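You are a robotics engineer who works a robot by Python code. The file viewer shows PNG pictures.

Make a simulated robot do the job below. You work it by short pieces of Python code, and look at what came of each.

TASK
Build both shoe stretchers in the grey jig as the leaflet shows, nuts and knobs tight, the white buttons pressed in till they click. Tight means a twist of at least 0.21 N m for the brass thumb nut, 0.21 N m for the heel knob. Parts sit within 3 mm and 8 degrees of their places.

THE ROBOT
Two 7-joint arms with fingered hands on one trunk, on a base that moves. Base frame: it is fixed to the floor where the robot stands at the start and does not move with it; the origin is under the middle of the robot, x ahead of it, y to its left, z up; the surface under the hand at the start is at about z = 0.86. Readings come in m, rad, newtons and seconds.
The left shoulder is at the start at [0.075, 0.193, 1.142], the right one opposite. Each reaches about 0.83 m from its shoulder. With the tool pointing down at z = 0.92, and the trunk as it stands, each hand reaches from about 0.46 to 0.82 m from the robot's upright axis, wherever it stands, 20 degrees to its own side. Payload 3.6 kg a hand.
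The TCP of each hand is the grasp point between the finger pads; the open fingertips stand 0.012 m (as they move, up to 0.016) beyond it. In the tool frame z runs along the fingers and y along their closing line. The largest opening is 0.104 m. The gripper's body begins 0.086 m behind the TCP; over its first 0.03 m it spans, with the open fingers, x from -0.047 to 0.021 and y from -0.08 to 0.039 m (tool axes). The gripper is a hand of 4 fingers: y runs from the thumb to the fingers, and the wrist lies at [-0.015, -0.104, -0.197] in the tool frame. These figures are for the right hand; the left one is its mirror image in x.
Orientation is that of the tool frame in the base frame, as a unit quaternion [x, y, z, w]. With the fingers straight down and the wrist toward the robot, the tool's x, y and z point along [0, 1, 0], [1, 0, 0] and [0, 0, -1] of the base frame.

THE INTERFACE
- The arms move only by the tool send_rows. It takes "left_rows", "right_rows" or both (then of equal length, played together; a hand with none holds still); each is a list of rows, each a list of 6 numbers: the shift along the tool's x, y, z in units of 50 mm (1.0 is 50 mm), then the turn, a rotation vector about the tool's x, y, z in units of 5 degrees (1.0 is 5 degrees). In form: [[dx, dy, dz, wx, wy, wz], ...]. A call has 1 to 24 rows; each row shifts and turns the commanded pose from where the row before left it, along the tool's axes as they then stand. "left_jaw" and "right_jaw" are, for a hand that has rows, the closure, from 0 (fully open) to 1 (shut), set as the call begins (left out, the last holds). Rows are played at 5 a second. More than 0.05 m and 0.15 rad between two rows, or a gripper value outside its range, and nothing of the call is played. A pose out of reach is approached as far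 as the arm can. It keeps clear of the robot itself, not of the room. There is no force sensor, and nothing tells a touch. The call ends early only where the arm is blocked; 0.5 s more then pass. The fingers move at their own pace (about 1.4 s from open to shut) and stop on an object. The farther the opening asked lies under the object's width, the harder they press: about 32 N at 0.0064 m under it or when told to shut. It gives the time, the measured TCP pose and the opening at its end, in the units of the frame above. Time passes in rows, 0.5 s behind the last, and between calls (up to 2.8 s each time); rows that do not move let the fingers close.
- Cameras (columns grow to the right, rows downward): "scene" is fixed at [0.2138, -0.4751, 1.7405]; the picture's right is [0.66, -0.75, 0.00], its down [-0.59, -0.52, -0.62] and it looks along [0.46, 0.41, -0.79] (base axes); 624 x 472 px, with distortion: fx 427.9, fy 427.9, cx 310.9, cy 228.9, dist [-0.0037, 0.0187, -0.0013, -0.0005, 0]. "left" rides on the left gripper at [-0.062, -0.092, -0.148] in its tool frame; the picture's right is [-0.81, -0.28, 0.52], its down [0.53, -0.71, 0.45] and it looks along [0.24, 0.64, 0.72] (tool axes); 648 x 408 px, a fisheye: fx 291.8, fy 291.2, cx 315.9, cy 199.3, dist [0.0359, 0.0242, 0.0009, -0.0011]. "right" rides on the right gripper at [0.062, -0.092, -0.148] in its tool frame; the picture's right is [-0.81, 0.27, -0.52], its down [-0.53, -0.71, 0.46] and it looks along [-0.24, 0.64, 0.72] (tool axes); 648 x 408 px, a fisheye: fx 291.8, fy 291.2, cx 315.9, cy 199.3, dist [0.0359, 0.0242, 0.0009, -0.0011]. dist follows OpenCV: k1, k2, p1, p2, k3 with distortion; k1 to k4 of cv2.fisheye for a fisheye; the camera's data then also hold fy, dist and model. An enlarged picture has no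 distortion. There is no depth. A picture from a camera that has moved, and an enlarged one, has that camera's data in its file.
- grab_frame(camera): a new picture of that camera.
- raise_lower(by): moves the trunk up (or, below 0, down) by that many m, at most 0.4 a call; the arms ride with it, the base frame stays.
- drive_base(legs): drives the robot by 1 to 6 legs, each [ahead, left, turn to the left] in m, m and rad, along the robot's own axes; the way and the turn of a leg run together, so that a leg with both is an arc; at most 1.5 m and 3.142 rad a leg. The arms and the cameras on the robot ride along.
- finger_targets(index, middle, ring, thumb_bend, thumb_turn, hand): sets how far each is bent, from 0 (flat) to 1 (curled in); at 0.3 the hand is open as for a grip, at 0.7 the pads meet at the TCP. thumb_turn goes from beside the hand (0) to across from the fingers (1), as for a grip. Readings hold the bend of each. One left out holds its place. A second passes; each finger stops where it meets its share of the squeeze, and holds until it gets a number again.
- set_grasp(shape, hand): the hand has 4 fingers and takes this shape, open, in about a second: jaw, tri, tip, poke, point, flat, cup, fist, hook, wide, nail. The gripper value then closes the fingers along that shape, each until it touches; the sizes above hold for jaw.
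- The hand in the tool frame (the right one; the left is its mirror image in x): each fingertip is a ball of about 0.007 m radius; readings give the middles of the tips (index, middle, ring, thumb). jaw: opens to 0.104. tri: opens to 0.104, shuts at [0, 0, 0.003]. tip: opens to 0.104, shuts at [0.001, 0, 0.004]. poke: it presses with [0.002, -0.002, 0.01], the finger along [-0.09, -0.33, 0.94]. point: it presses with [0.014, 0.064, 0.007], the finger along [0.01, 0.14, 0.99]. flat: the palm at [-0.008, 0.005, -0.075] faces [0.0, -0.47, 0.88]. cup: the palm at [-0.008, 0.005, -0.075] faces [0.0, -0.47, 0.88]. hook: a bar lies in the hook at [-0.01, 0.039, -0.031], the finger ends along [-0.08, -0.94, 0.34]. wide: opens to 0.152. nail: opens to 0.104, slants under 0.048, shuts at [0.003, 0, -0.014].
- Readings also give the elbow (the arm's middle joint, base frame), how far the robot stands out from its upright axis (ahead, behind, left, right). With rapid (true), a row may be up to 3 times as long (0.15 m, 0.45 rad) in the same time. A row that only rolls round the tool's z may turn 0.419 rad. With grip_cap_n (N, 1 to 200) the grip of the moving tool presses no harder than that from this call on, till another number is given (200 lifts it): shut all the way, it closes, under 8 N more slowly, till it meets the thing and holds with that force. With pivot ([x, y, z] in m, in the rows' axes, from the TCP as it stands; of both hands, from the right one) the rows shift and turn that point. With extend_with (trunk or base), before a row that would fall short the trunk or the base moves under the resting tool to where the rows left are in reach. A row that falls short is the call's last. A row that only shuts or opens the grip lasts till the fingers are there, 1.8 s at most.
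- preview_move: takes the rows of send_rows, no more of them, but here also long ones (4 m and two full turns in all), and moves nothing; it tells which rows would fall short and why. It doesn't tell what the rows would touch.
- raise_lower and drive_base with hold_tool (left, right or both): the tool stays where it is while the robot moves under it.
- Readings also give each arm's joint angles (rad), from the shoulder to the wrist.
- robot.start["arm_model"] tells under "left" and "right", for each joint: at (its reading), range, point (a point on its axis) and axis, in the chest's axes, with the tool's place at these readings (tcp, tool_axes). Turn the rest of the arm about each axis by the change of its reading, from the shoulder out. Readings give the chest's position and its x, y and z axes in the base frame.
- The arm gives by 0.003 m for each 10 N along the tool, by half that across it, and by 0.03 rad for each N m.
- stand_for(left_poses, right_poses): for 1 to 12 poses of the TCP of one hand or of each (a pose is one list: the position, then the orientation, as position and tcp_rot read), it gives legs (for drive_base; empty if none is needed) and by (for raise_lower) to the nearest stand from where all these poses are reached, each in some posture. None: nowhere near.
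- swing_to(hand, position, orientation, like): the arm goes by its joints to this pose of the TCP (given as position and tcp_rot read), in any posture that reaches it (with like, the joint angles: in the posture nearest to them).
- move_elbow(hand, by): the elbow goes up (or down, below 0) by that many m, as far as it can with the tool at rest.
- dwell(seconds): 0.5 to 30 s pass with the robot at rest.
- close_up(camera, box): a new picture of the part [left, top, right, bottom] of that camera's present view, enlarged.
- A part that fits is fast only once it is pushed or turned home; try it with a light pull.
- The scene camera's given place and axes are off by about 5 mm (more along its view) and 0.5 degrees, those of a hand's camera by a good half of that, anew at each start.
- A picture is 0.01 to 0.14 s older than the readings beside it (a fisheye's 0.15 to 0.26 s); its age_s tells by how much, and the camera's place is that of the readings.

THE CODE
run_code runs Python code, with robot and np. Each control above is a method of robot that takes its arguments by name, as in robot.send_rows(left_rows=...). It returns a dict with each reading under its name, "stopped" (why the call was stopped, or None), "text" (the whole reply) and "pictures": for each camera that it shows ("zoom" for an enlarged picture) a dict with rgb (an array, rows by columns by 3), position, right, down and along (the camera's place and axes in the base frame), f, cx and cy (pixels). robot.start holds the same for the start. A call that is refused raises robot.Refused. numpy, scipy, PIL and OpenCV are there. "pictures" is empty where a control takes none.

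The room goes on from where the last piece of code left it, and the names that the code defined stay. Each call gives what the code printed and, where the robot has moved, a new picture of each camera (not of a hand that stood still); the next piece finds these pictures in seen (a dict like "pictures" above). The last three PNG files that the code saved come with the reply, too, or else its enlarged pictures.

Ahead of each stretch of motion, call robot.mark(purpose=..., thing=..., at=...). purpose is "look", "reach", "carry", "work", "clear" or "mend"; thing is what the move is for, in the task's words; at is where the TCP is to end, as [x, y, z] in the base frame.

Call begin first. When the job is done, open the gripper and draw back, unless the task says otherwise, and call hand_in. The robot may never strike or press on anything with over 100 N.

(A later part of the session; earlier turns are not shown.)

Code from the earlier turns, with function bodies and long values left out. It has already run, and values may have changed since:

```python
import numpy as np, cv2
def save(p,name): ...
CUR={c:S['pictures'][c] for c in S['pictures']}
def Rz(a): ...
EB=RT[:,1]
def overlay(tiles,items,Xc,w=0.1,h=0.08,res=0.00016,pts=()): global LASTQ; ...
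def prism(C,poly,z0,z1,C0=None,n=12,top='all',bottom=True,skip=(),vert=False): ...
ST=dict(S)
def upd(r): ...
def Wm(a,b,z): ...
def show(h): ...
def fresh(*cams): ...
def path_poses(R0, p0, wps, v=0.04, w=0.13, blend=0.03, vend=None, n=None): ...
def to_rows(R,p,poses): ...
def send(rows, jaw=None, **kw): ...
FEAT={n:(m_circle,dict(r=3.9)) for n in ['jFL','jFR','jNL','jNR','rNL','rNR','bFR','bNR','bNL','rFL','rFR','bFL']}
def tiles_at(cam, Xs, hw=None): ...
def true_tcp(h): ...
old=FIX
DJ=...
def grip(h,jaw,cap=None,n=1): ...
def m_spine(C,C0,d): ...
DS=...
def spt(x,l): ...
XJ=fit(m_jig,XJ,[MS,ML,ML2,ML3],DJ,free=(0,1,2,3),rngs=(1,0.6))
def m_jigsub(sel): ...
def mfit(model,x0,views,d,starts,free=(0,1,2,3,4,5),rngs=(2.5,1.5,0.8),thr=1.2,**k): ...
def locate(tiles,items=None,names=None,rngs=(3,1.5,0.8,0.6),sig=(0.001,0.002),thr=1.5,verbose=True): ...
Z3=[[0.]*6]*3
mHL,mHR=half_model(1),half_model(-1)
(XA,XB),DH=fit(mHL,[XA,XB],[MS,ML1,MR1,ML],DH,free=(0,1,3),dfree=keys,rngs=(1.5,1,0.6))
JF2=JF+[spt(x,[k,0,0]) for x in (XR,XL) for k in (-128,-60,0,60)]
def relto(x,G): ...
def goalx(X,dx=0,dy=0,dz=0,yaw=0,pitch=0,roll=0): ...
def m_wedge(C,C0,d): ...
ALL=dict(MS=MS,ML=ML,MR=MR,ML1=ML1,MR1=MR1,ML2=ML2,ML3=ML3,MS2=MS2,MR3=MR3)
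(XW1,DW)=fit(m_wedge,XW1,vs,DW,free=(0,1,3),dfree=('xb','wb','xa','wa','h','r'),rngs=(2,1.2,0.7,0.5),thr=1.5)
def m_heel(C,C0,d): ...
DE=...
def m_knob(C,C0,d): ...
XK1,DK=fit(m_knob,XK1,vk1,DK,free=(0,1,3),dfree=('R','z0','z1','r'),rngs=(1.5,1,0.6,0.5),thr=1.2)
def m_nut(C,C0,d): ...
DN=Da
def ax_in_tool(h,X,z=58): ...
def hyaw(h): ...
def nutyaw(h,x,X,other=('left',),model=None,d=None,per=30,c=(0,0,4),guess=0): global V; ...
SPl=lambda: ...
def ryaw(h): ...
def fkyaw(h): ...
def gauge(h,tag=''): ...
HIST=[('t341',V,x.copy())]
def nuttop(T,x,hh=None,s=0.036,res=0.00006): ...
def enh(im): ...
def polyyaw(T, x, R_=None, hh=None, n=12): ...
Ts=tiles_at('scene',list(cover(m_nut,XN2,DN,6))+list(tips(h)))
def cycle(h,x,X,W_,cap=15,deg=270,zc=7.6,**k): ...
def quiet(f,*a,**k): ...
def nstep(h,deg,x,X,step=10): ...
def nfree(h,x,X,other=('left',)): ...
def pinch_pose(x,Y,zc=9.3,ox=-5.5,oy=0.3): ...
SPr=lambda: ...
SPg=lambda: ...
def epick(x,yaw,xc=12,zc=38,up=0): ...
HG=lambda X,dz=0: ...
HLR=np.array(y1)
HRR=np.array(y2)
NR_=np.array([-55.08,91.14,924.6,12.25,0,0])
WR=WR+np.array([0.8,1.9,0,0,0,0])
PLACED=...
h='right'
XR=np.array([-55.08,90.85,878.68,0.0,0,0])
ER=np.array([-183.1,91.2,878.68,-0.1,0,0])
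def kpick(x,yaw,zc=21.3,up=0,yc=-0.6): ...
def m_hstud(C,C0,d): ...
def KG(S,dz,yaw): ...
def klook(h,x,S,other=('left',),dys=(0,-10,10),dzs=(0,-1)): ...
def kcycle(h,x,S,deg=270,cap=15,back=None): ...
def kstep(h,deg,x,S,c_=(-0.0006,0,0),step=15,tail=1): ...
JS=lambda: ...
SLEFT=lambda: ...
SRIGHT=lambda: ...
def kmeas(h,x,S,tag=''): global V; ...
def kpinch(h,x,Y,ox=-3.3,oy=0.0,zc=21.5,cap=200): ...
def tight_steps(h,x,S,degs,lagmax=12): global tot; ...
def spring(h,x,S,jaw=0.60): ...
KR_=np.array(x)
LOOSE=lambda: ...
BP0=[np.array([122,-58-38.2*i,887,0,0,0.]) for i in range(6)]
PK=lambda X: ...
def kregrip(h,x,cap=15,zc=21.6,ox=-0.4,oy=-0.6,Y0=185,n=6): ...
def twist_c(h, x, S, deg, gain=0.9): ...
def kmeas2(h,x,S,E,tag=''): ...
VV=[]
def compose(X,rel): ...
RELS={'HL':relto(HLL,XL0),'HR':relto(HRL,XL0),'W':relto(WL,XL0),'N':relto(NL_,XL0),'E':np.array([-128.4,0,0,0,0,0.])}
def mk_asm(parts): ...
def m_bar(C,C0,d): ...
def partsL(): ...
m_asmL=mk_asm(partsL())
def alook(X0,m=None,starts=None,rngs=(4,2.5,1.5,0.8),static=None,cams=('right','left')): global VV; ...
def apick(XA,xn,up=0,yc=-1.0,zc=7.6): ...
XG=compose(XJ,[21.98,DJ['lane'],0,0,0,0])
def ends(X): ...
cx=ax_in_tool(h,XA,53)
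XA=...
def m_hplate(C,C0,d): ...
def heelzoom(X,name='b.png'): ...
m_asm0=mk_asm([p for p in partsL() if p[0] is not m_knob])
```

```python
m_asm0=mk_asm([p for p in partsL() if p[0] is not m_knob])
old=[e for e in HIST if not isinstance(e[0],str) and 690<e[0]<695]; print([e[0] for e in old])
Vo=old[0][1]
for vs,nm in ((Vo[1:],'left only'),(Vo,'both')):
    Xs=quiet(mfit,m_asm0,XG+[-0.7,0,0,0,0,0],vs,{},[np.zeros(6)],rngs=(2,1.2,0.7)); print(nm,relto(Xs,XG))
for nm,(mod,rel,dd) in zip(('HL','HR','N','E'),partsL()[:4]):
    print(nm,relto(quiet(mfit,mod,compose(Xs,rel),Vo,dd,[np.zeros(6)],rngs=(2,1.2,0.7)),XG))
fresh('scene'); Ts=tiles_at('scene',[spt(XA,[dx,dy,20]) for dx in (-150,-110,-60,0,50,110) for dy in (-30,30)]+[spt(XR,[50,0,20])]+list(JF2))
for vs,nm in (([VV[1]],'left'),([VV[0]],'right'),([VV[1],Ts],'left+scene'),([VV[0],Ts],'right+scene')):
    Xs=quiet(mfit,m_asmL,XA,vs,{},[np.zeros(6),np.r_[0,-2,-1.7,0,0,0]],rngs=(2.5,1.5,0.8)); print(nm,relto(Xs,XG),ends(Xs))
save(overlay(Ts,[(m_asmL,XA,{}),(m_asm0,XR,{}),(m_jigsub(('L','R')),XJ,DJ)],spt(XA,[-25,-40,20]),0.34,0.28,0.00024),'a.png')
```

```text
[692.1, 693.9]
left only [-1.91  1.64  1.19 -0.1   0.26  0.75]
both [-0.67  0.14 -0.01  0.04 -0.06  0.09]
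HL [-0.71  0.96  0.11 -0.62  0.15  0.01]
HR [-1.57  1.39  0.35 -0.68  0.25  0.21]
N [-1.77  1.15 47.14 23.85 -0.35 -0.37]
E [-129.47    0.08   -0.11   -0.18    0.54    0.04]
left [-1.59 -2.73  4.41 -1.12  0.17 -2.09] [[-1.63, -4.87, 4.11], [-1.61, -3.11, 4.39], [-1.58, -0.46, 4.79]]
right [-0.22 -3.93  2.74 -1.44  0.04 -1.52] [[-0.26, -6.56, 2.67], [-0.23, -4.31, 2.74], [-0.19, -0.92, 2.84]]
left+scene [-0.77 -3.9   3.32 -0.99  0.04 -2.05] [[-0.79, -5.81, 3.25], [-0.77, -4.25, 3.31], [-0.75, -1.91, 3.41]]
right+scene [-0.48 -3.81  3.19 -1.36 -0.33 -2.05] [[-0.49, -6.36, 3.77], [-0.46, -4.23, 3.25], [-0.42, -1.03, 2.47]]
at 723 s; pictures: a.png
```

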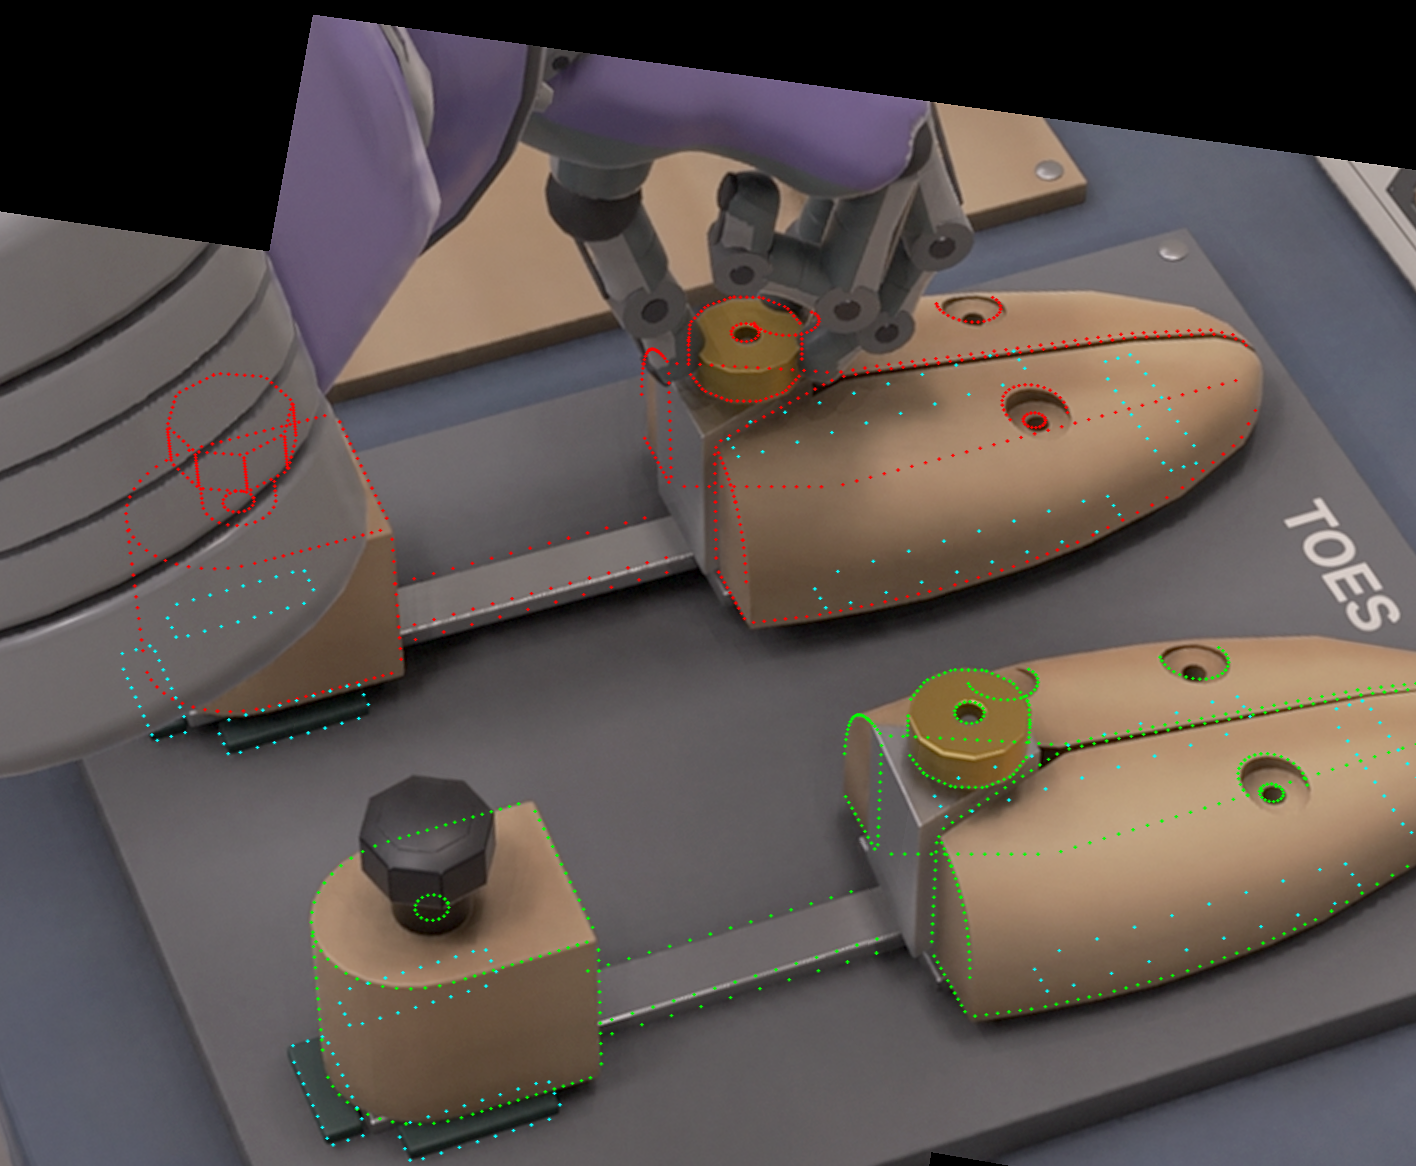

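```python
def alook3(X0,starts=None,rngs=(3,2,1.2,0.7),m=None):
    global VV
    m=m or m_asmL; fresh(); VV=[]
    pts=[spt(X0,[dx,dy,dz]) for dx in (-150,-110,-60,0,50,110) for dy in (-30,30) for dz in (0,50)]
    for cam in ('right','left'):
        T=tiles_at(cam,pts+list(JF2)+[spt(HG(XR),[0,0,40]),spt(XR,[30,0,30])]); locate(T,SRIGHT(),[n for n in FEAT if n[0] in 'jr'],rngs=(4,2.5,1.5,0.8,0.6),verbose=False); VV.append(T)
    VV.append(tiles_at('scene',[spt(X0,[dx,dy,20]) for dx in (-150,-110,-60,0,50,110) for dy in (-30,30)]))
    X=mfit(m,X0,VV[1:],{},starts or [np.zeros(6)],rngs=rngs)
    print('goal',relto(X,XG),ends(X),ST[h+'_fingertips'],'nut in tool',np.round(ax_in_tool(h,X,53)*1000,1))
    save(np.hstack([overlay(T,[(m,X,{})],spt(X,[-25,0,20]),0.3,0.2,0.00032) for T in VV[1:]]),'a.png'); heelzoom(X); return X
R,p=true_tcp(h); Rn=Rz(np.radians(5.5))@R
rows=to_rows(R,p,path_poses(R,p,[(p+EB*0.0015-[0,0,0.0008],Rn),(p+EB*0.0055-[0,0,0.001],Rn)],v=0.0015,w=0.025,blend=0.0005))+Z3
print(len(rows)); send({h:rows}); fresh(h); show(h)
XA=alook3(goalx(XG,dx=-0.5,dz=2,roll=-3),starts=[np.r_[0,dy,dz,dw,0,dr] for dy,dz,dr in ((0,0,0),(-2,0.5,0),(0.5,-1.5,2),(0,0,-2)) for dw in (0,0.8)])
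```

```text
12
right tcp [-56.4 228.  938.6] yaw,tilt,side [-2.12  0.18  2.16] w 0.0139 bend [0.66, 0.63, 1.0, 0.62, 1.0] q [2.405, 0.211, -2.011, 1.539, 1.206, -1.073, 1.553] t 726.1
fit [[-56.47, 224.01, 880.17, 0.3, -0.29, -3.35]] {} ['408/735 in, med 0.21', '295/768 in, med 0.25']
goal [-0.65  1.27  1.49  0.1  -0.29 -3.35] [[-0.63, 1.15, 2.01], [-0.63, 0.99, 1.55], [-0.62, 0.76, 0.87]] [[0.0102, 0.0128, 0.004], [-0.007, 0.0158, 0.0042], [-0.0253, -0.0052, -0.0657], [0.001, -0.0178, 0.0029]] nut in tool [-3.1 -1.   5.1]
at 726 s; pictures: scene, right, a.png, b.png
```

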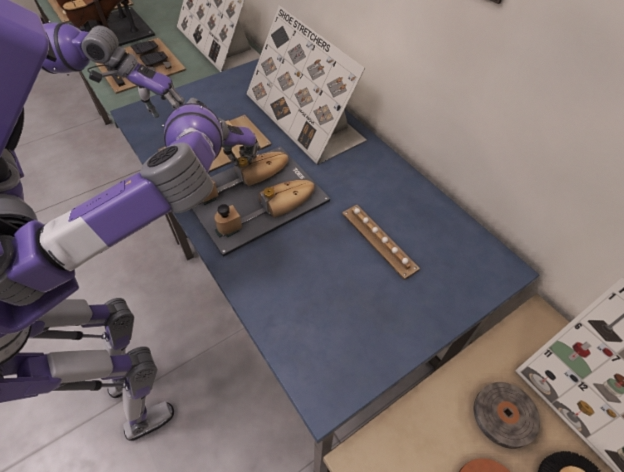

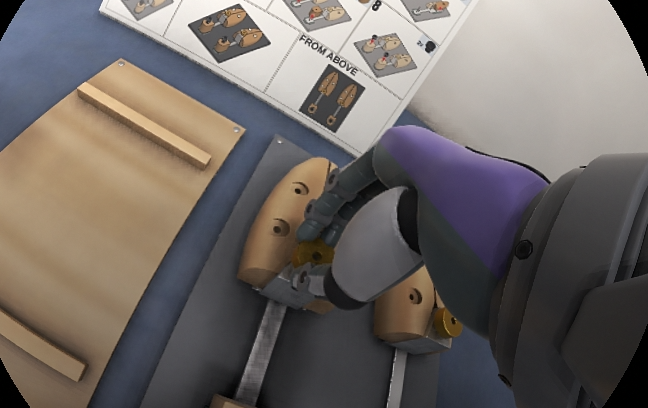

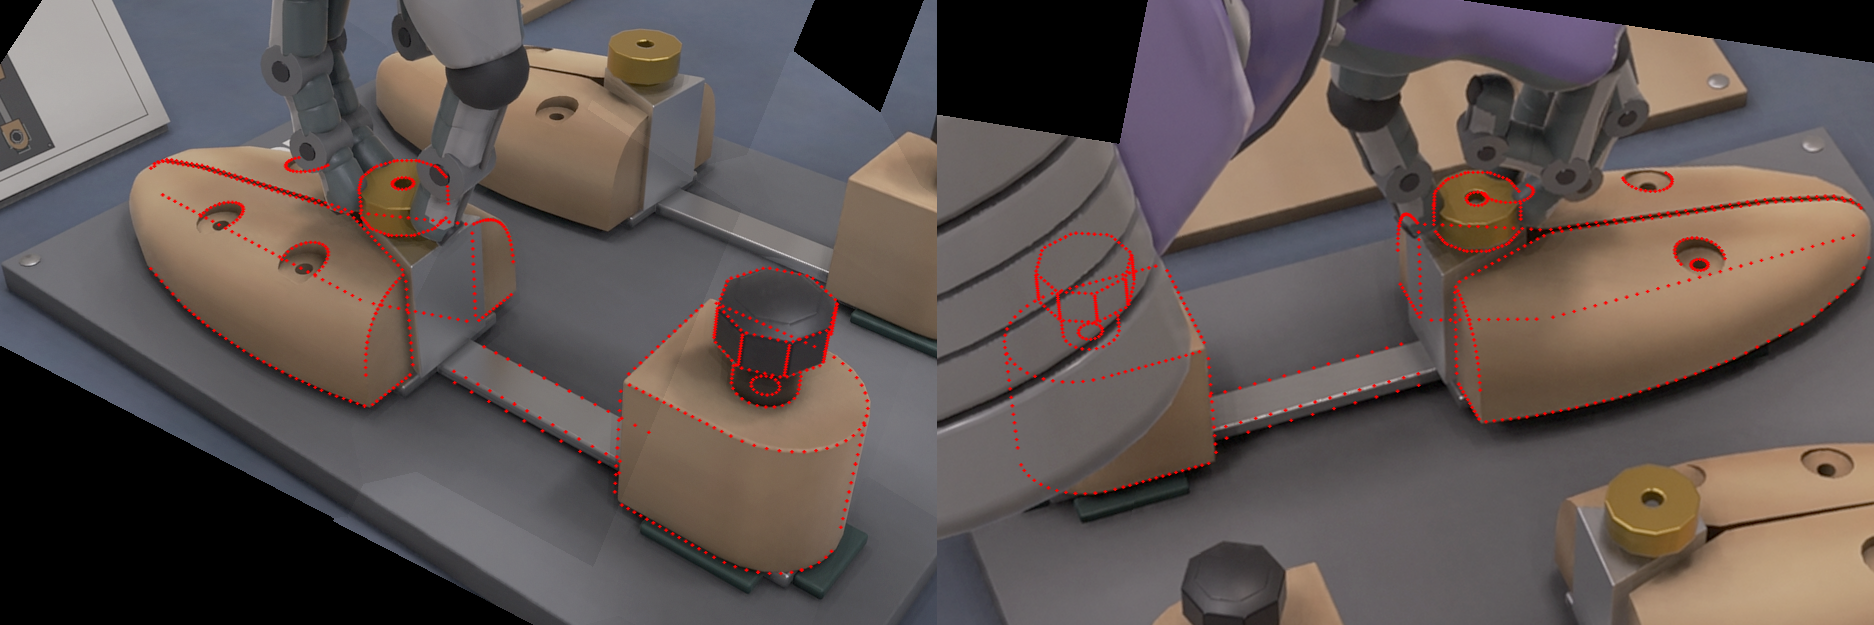

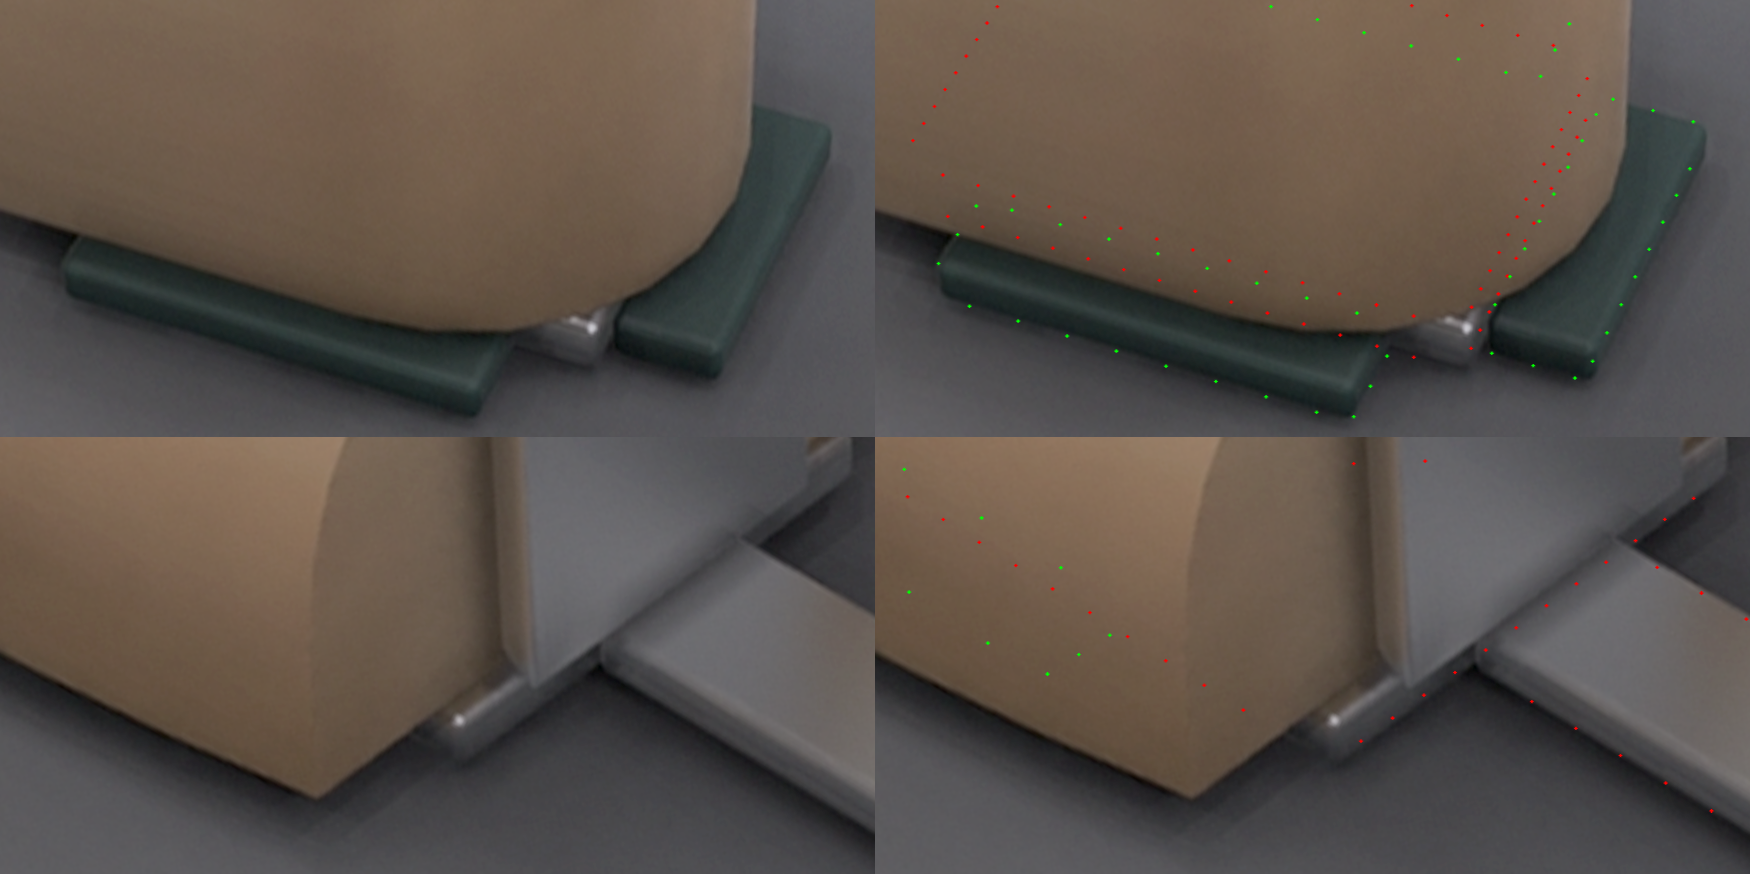

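```python
R,p=true_tcp(h); Rn=Rz(np.radians(1.5))@R
rows=to_rows(R,p,path_poses(R,p,[(p-EB*0.0058-[0,0,0.0026],Rn)],v=0.002,w=0.025))+Z3
send({h:rows}); fresh(h); show(h)
XA=alook3(goalx(XG,dx=-0.5),starts=[np.r_[0,dy,dz,0,0,dr] for dy,dz,dr in ((0,0,0),(0.8,0.8,-2),(1,1.5,-3.3))])
```

```text
right tcp [-56.4 224.3 937.5] yaw,tilt,side [-0.56  0.46  2.1 ] w 0.0137 bend [0.65, 0.63, 1.0, 0.62, 1.0] q [2.403, 0.236, -2.011, 1.557, 1.194, -1.054, 1.531] t 727.8
fit [[-56.91, 223.12, 878.53, 0.38, -0.03, -0.03]] {} ['415/735 in, med 0.20', '306/773 in, med 0.25']
goal [-1.09  0.38 -0.15  0.18 -0.03 -0.03] [[-1.09, 0.69, -0.1], [-1.09, 0.41, -0.15], [-1.09, -0.01, -0.21]] [[0.0102, 0.0128, 0.004], [-0.007, 0.0158, 0.0042], [-0.0253, -0.0052, -0.0657], [0.0019, -0.0175, 0.0031]] nut in tool [-1.8 -1.   5.1]
at 728 s; pictures: scene, right, a.png, b.png
```

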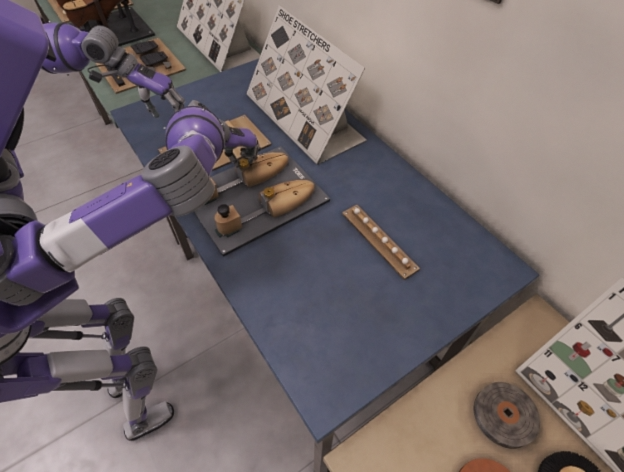

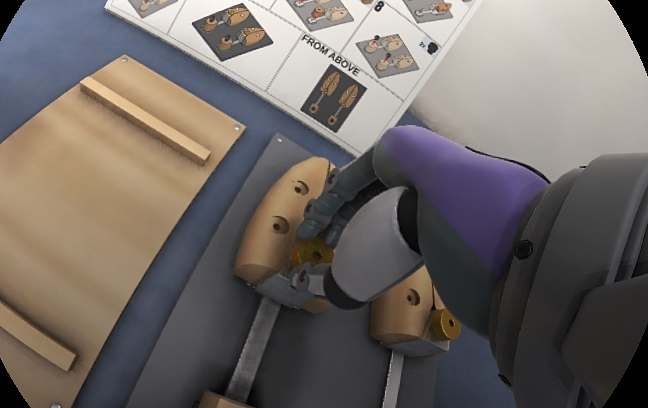

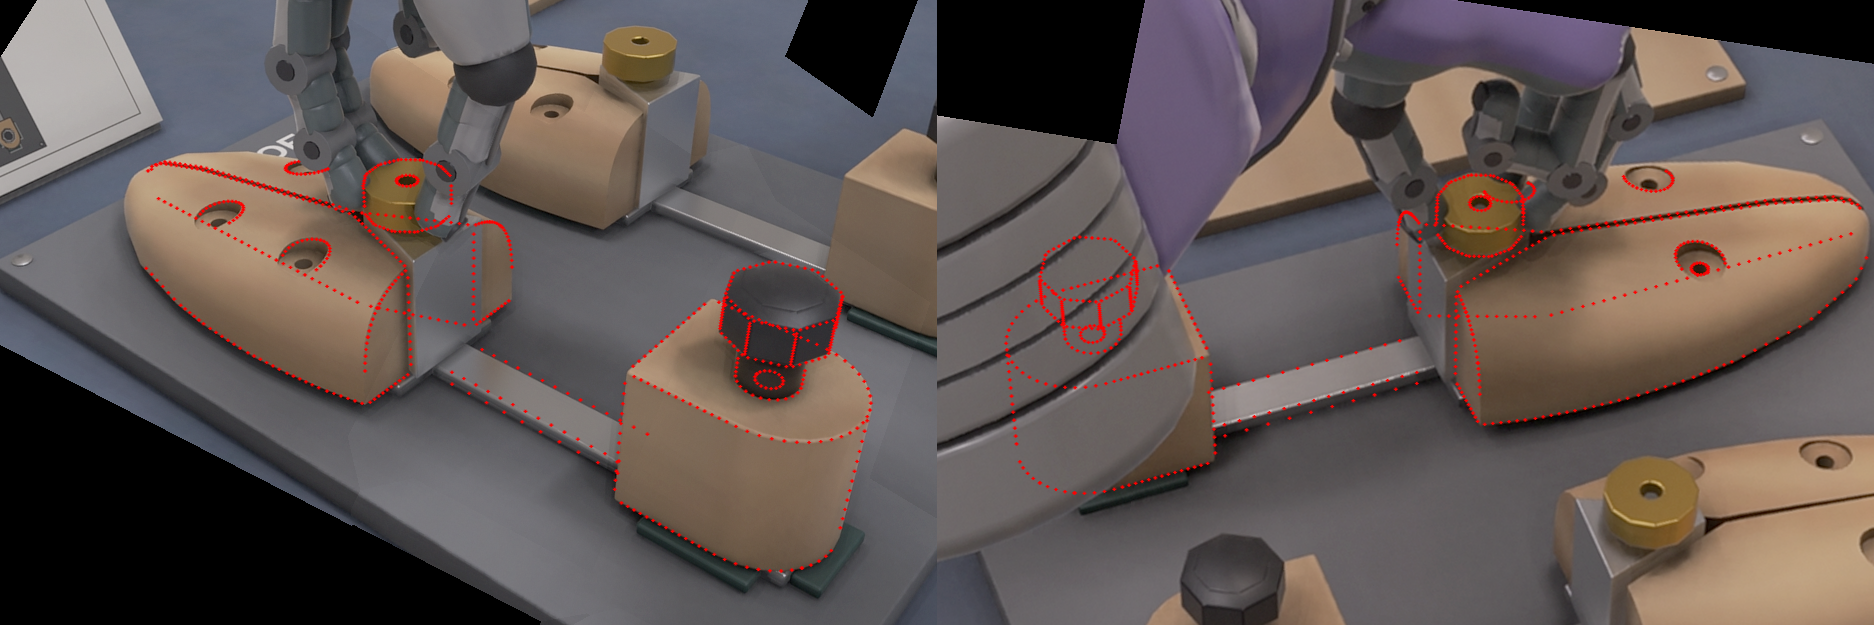

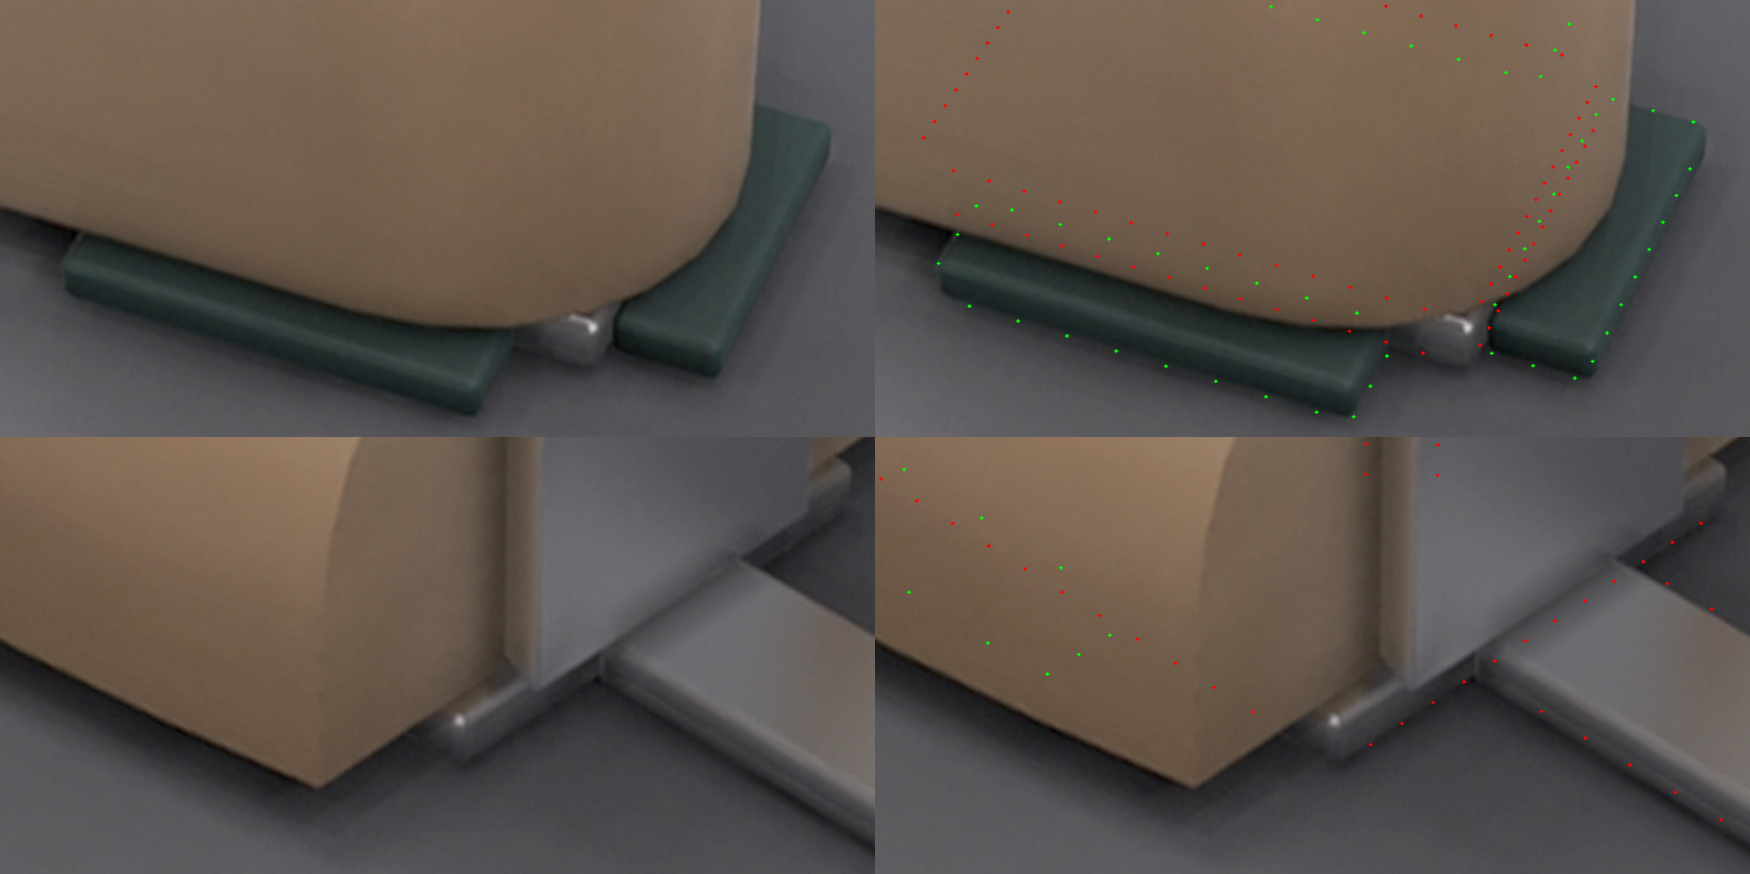

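```python
robot.mark(purpose='clear',thing='shoe stretcher',at=[float(v) for v in true_tcp(h)[1]+[0,0,0.03]])
grip(h,1.0,cap=8,n=3)
grip(h,1-0.036/0.104,n=2)
XA=alook3(XA,starts=[np.zeros(6)])
xn=mfit(m_nut,compose(XA,RELS['N']),VV[:2],DN,[np.r_[0,0,0,dw,0,0] for dw in (-8,0,8)],rngs=(2,1.2,0.7),prior=[2,2,1,10,1,1]); print('nut',relto(xn,XA))
xk=mfit(m_knob,compose(XA,RELS['K']),VV[1:],DK,[np.r_[0,0,0,dw,0,0] for dw in (-8,0,8)],rngs=(2,1.2,0.7),prior=[2,2,1,10,1,1]); print('knob',relto(xk,XA))
```

```text
right tcp [-56.5 224.4 937.8] yaw,tilt,side [-0.47  0.46  2.1 ] w 0.0166 bend [0.64, 0.62, 1.0, 0.62, 1.0] q [2.403, 0.236, -2.011, 1.557, 1.196, -1.054, 1.529] t 728.9
[[0.0082, 0.0142, 0.0038], [-0.0083, 0.0164, 0.0048], [-0.0253, -0.0052, -0.0657], [0.0013, -0.0172, 0.003]]
right tcp [-57.1 222.9 937.3] yaw,tilt,side [-0.56  0.3   2.08] w 0.0349 bend [0.56, 0.56, 0.96, 0.56, 1.0] q [2.402, 0.237, -2.012, 1.56, 1.192, -1.052, 1.531] t 730.2
[[0.0071, 0.0258, 0.0036], [-0.0087, 0.0244, 0.0038], [-0.0254, -0.0064, -0.0562], [0.0006, -0.0264, 0.0029]]
fit [[-56.78, 222.27, 878.54, 0.11, 0.08, -0.08]] {} ['434/735 in, med 0.18', '293/773 in, med 0.27']
goal [-0.96 -0.48 -0.14 -0.09  0.08 -0.08] [[-0.97, -0.64, -0.29], [-0.97, -0.5, -0.16], [-0.97, -0.29, 0.04]] [[0.0071, 0.0258, 0.0036], [-0.0087, 0.0244, 0.0038], [-0.0254, -0.0064, -0.0562], [0.0006, -0.0264, 0.0029]] nut in tool [-1.3 -0.1  3.5]
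fit [[-57.3, 222.52, 924.97, 23.6, 0.24, 0.11]] {} ['71/83 in, med 0.10', '53/83 in, med 0.23']
nut [-0.59  0.19 46.44 23.49  0.14  0.15]
fit [[-184.36, 221.47, 925.36, 112.43, -0.8, 0.15]] {} ['127/134 in, med 0.07', '17/146 in, med 0.51']
knob [-127.64   -0.62   46.64  112.32   -0.84    0.04]
at 730 s; pictures: scene, right, a.png, b.png
```

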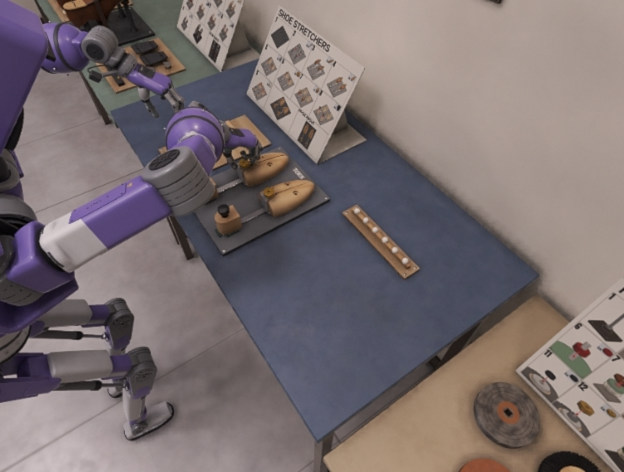

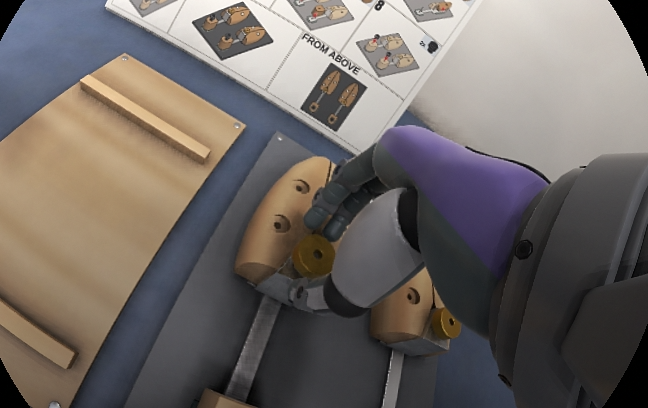

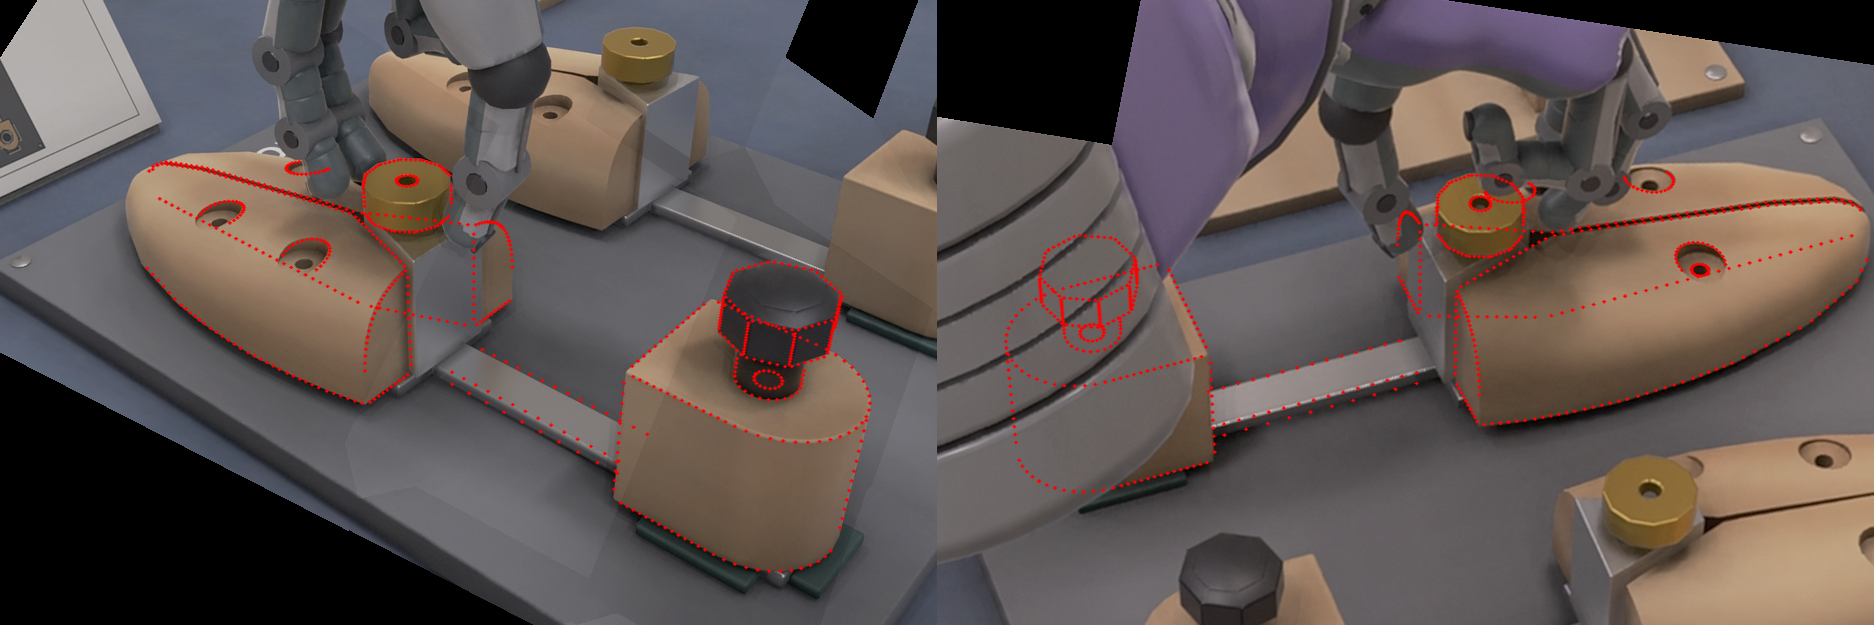

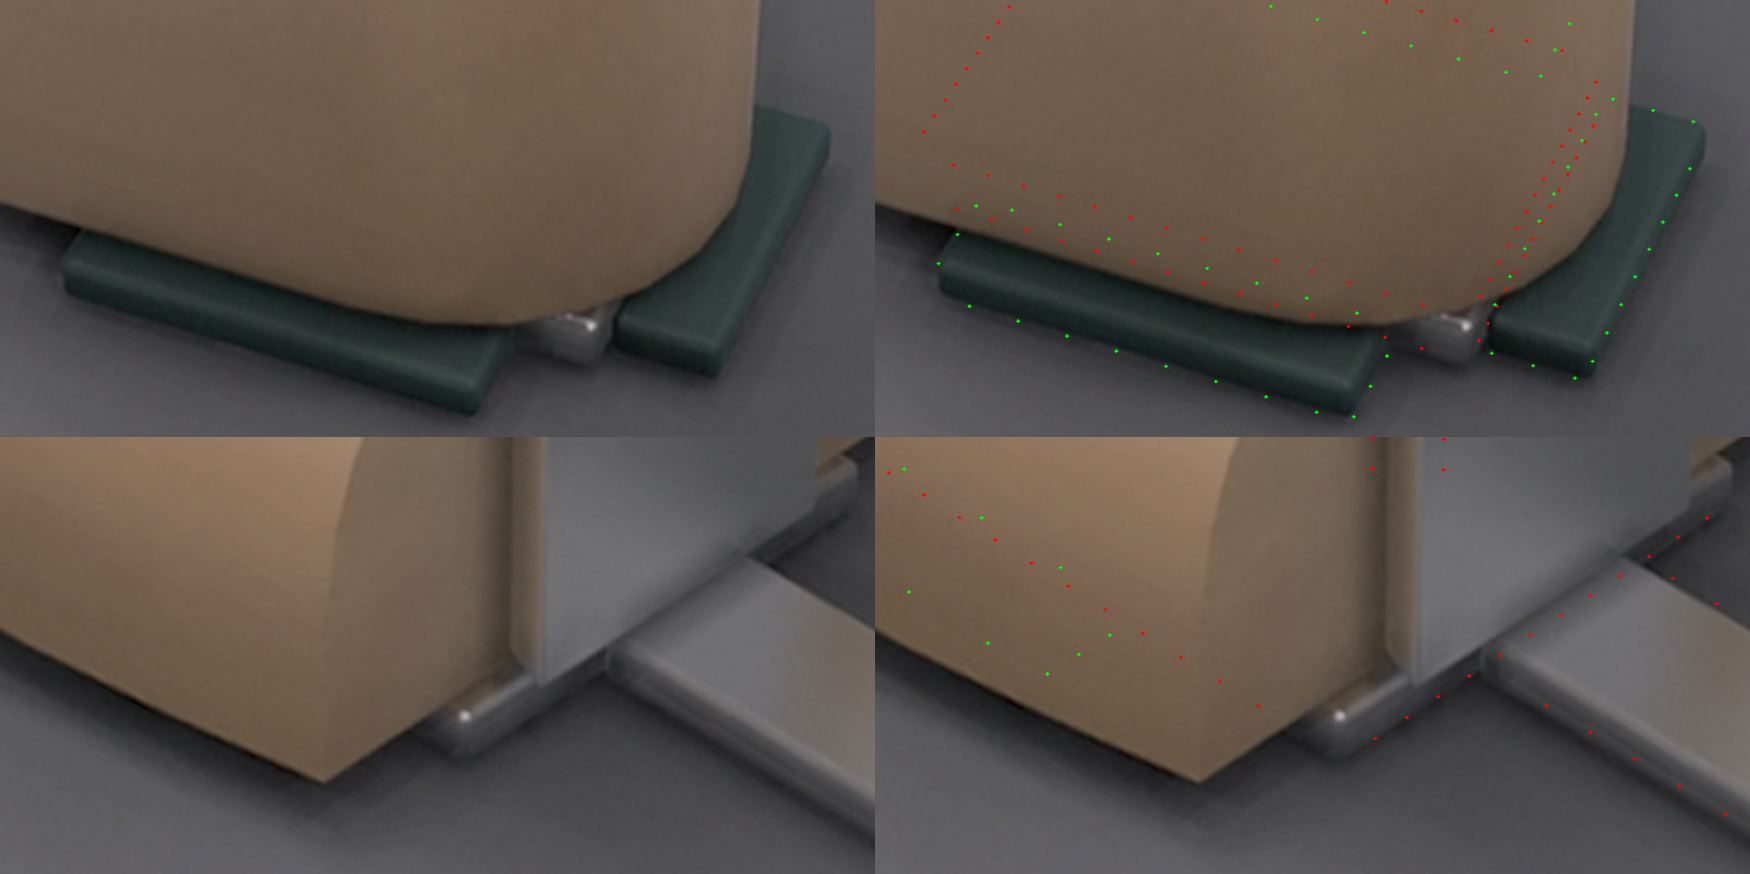

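```python
XL=np.array([-56.7,222.5,878.68,0.15,0,0])
HLL=compose(XL,[0,0.5,0,-0.3,0,0]); HRL=compose(XL,[-0.3,0.6,0,-0.3,0,0]); WL=compose(XL,[0,0,0,0,0,0]); NL_=compose(XL,[0,0,45.9,23.3,0,0]); EL=compose(XL,[-128.4,0,0,0,0,0]); KL_=compose(XL,[-128.2,0,47.4,112.3,0,0])
def rebuild():
    global PLACED
    PLACED=[(mHL,HLL,DH),(mHR,HRL,DH),(mHL,HLR,DH),(mHR,HRR,DH),(m_wedge,WL,DW),(m_wedge,WR,DW),(m_nut,NL_,DN),(m_nut,NR_,DN),(m_heel,EL,DE),(m_heel,ER,DE),(m_knob,KL_,DK),(m_knob,KR_,DK)]
rebuild()
print(list(ALL.keys()))
ims=[]
for k in ('K2','K2b','MR3','MR4','ML2'):
    T=ALL[k]
    ims.append(np.hstack([overlay(T,[],spt(BP0[i],[0,0,-2]),0.04,0.04,0.00011) for i in (0,1,2,3)]))
save(np.vstack(ims),'a.png')
Tl=tiles_at('right',[Wm(200,330,1000)]) if False else None
```

```text
['MS', 'ML', 'MR', 'ML1', 'MR1', 'ML2', 'ML3', 'MS2', 'MR3', 'MR4', 'MR5', 'K2', 'K2b', 'KL1']
at 730 s; pictures: a.png
```

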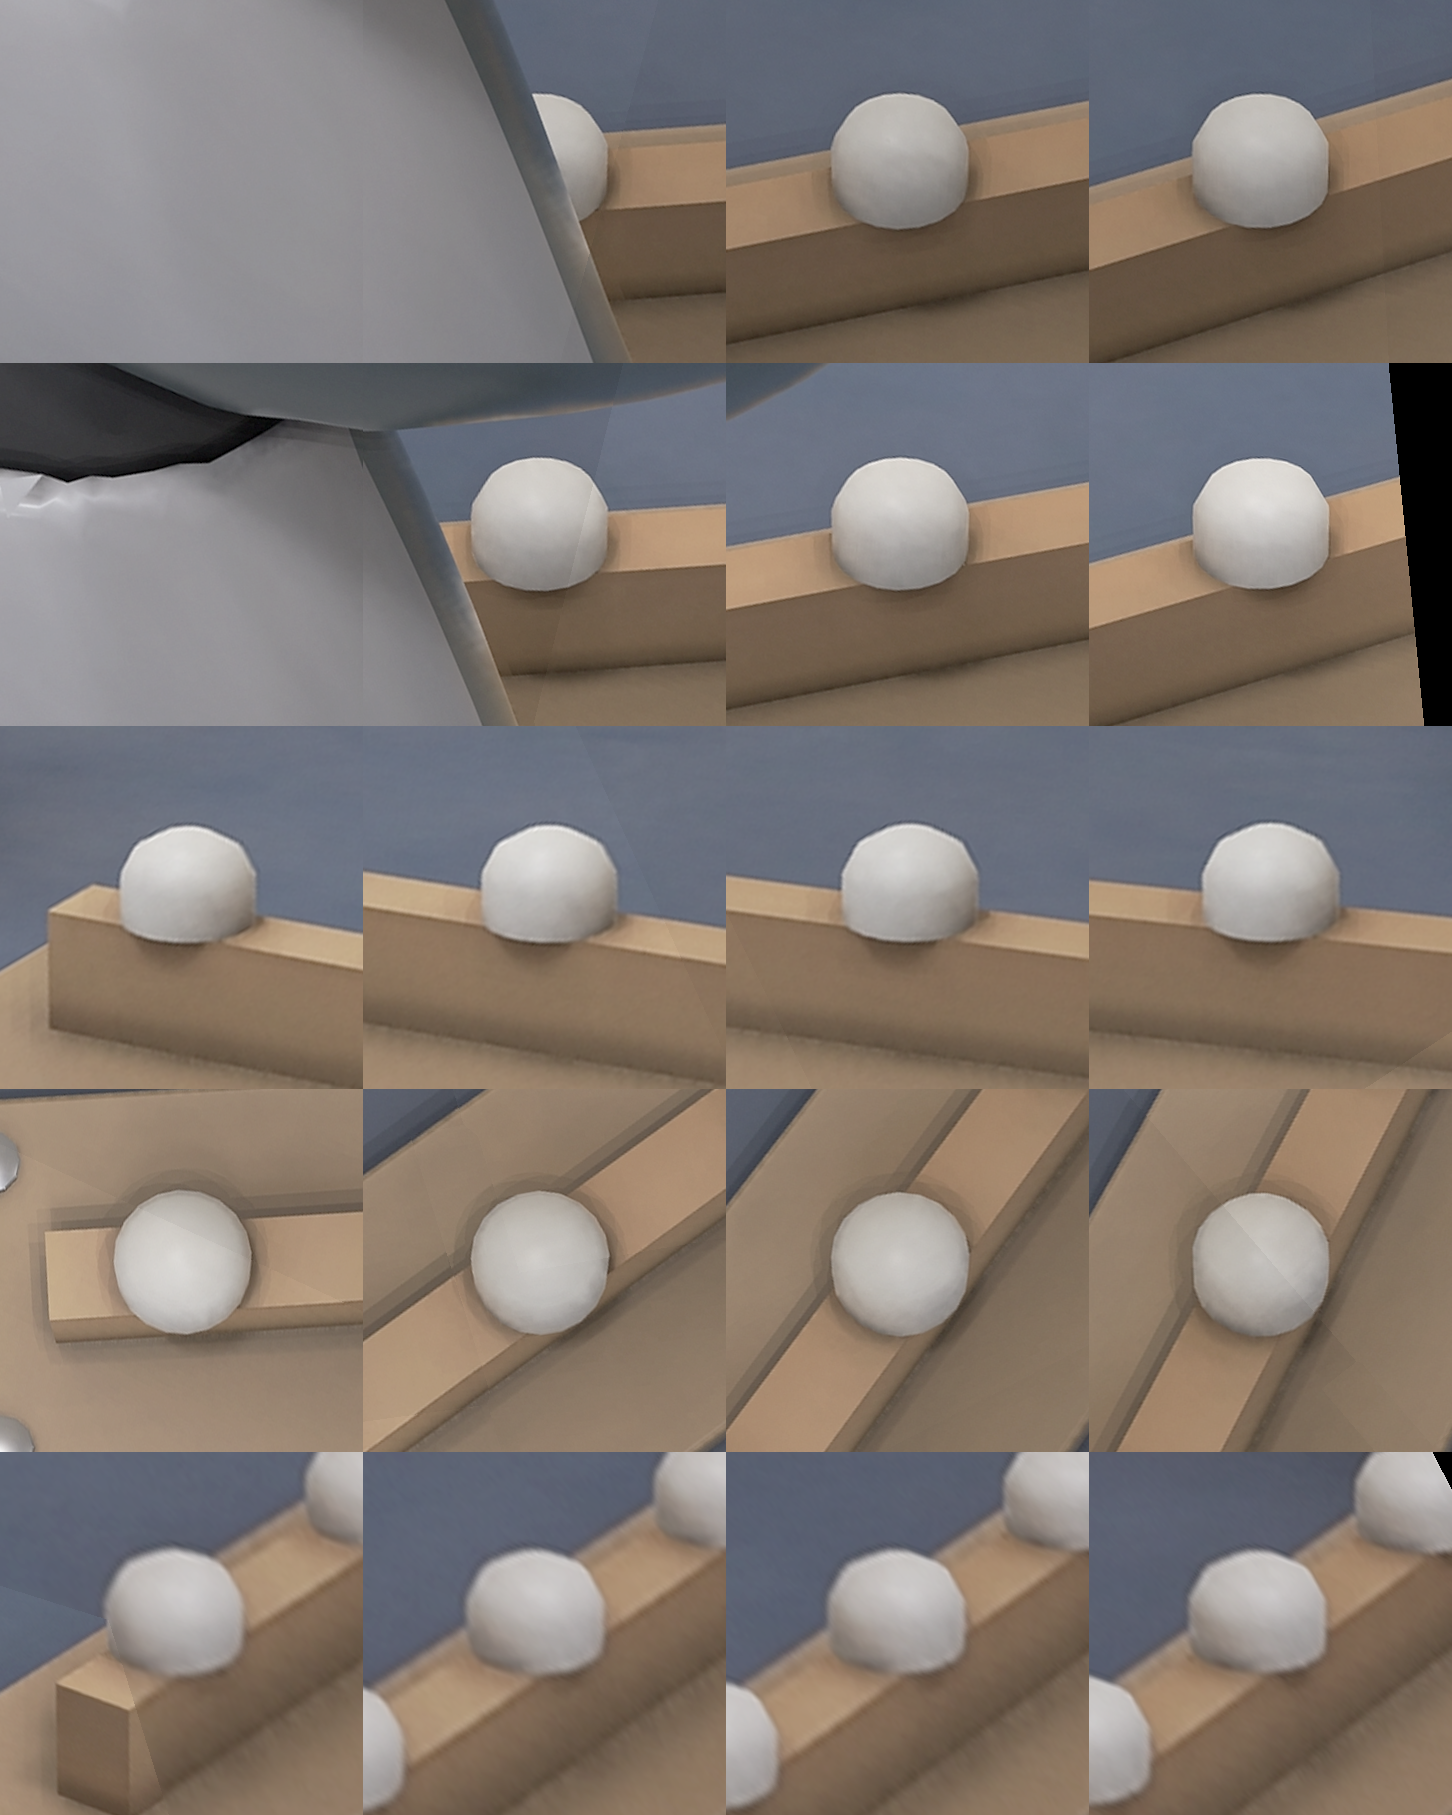

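```python
im=CUR['right']['rgb']; print(im.shape)
z1=robot.close_up(camera='right',box=[190,0,300,70])['pictures']['zoom']['rgb']
z2=robot.close_up(camera='right',box=[290,50,390,140])['pictures']['zoom']['rgb']
save(z1,'a.png'); save(z2,'b.png')
```

```text
(408, 648, 3)
at 730 s; pictures: a.png, b.png
```

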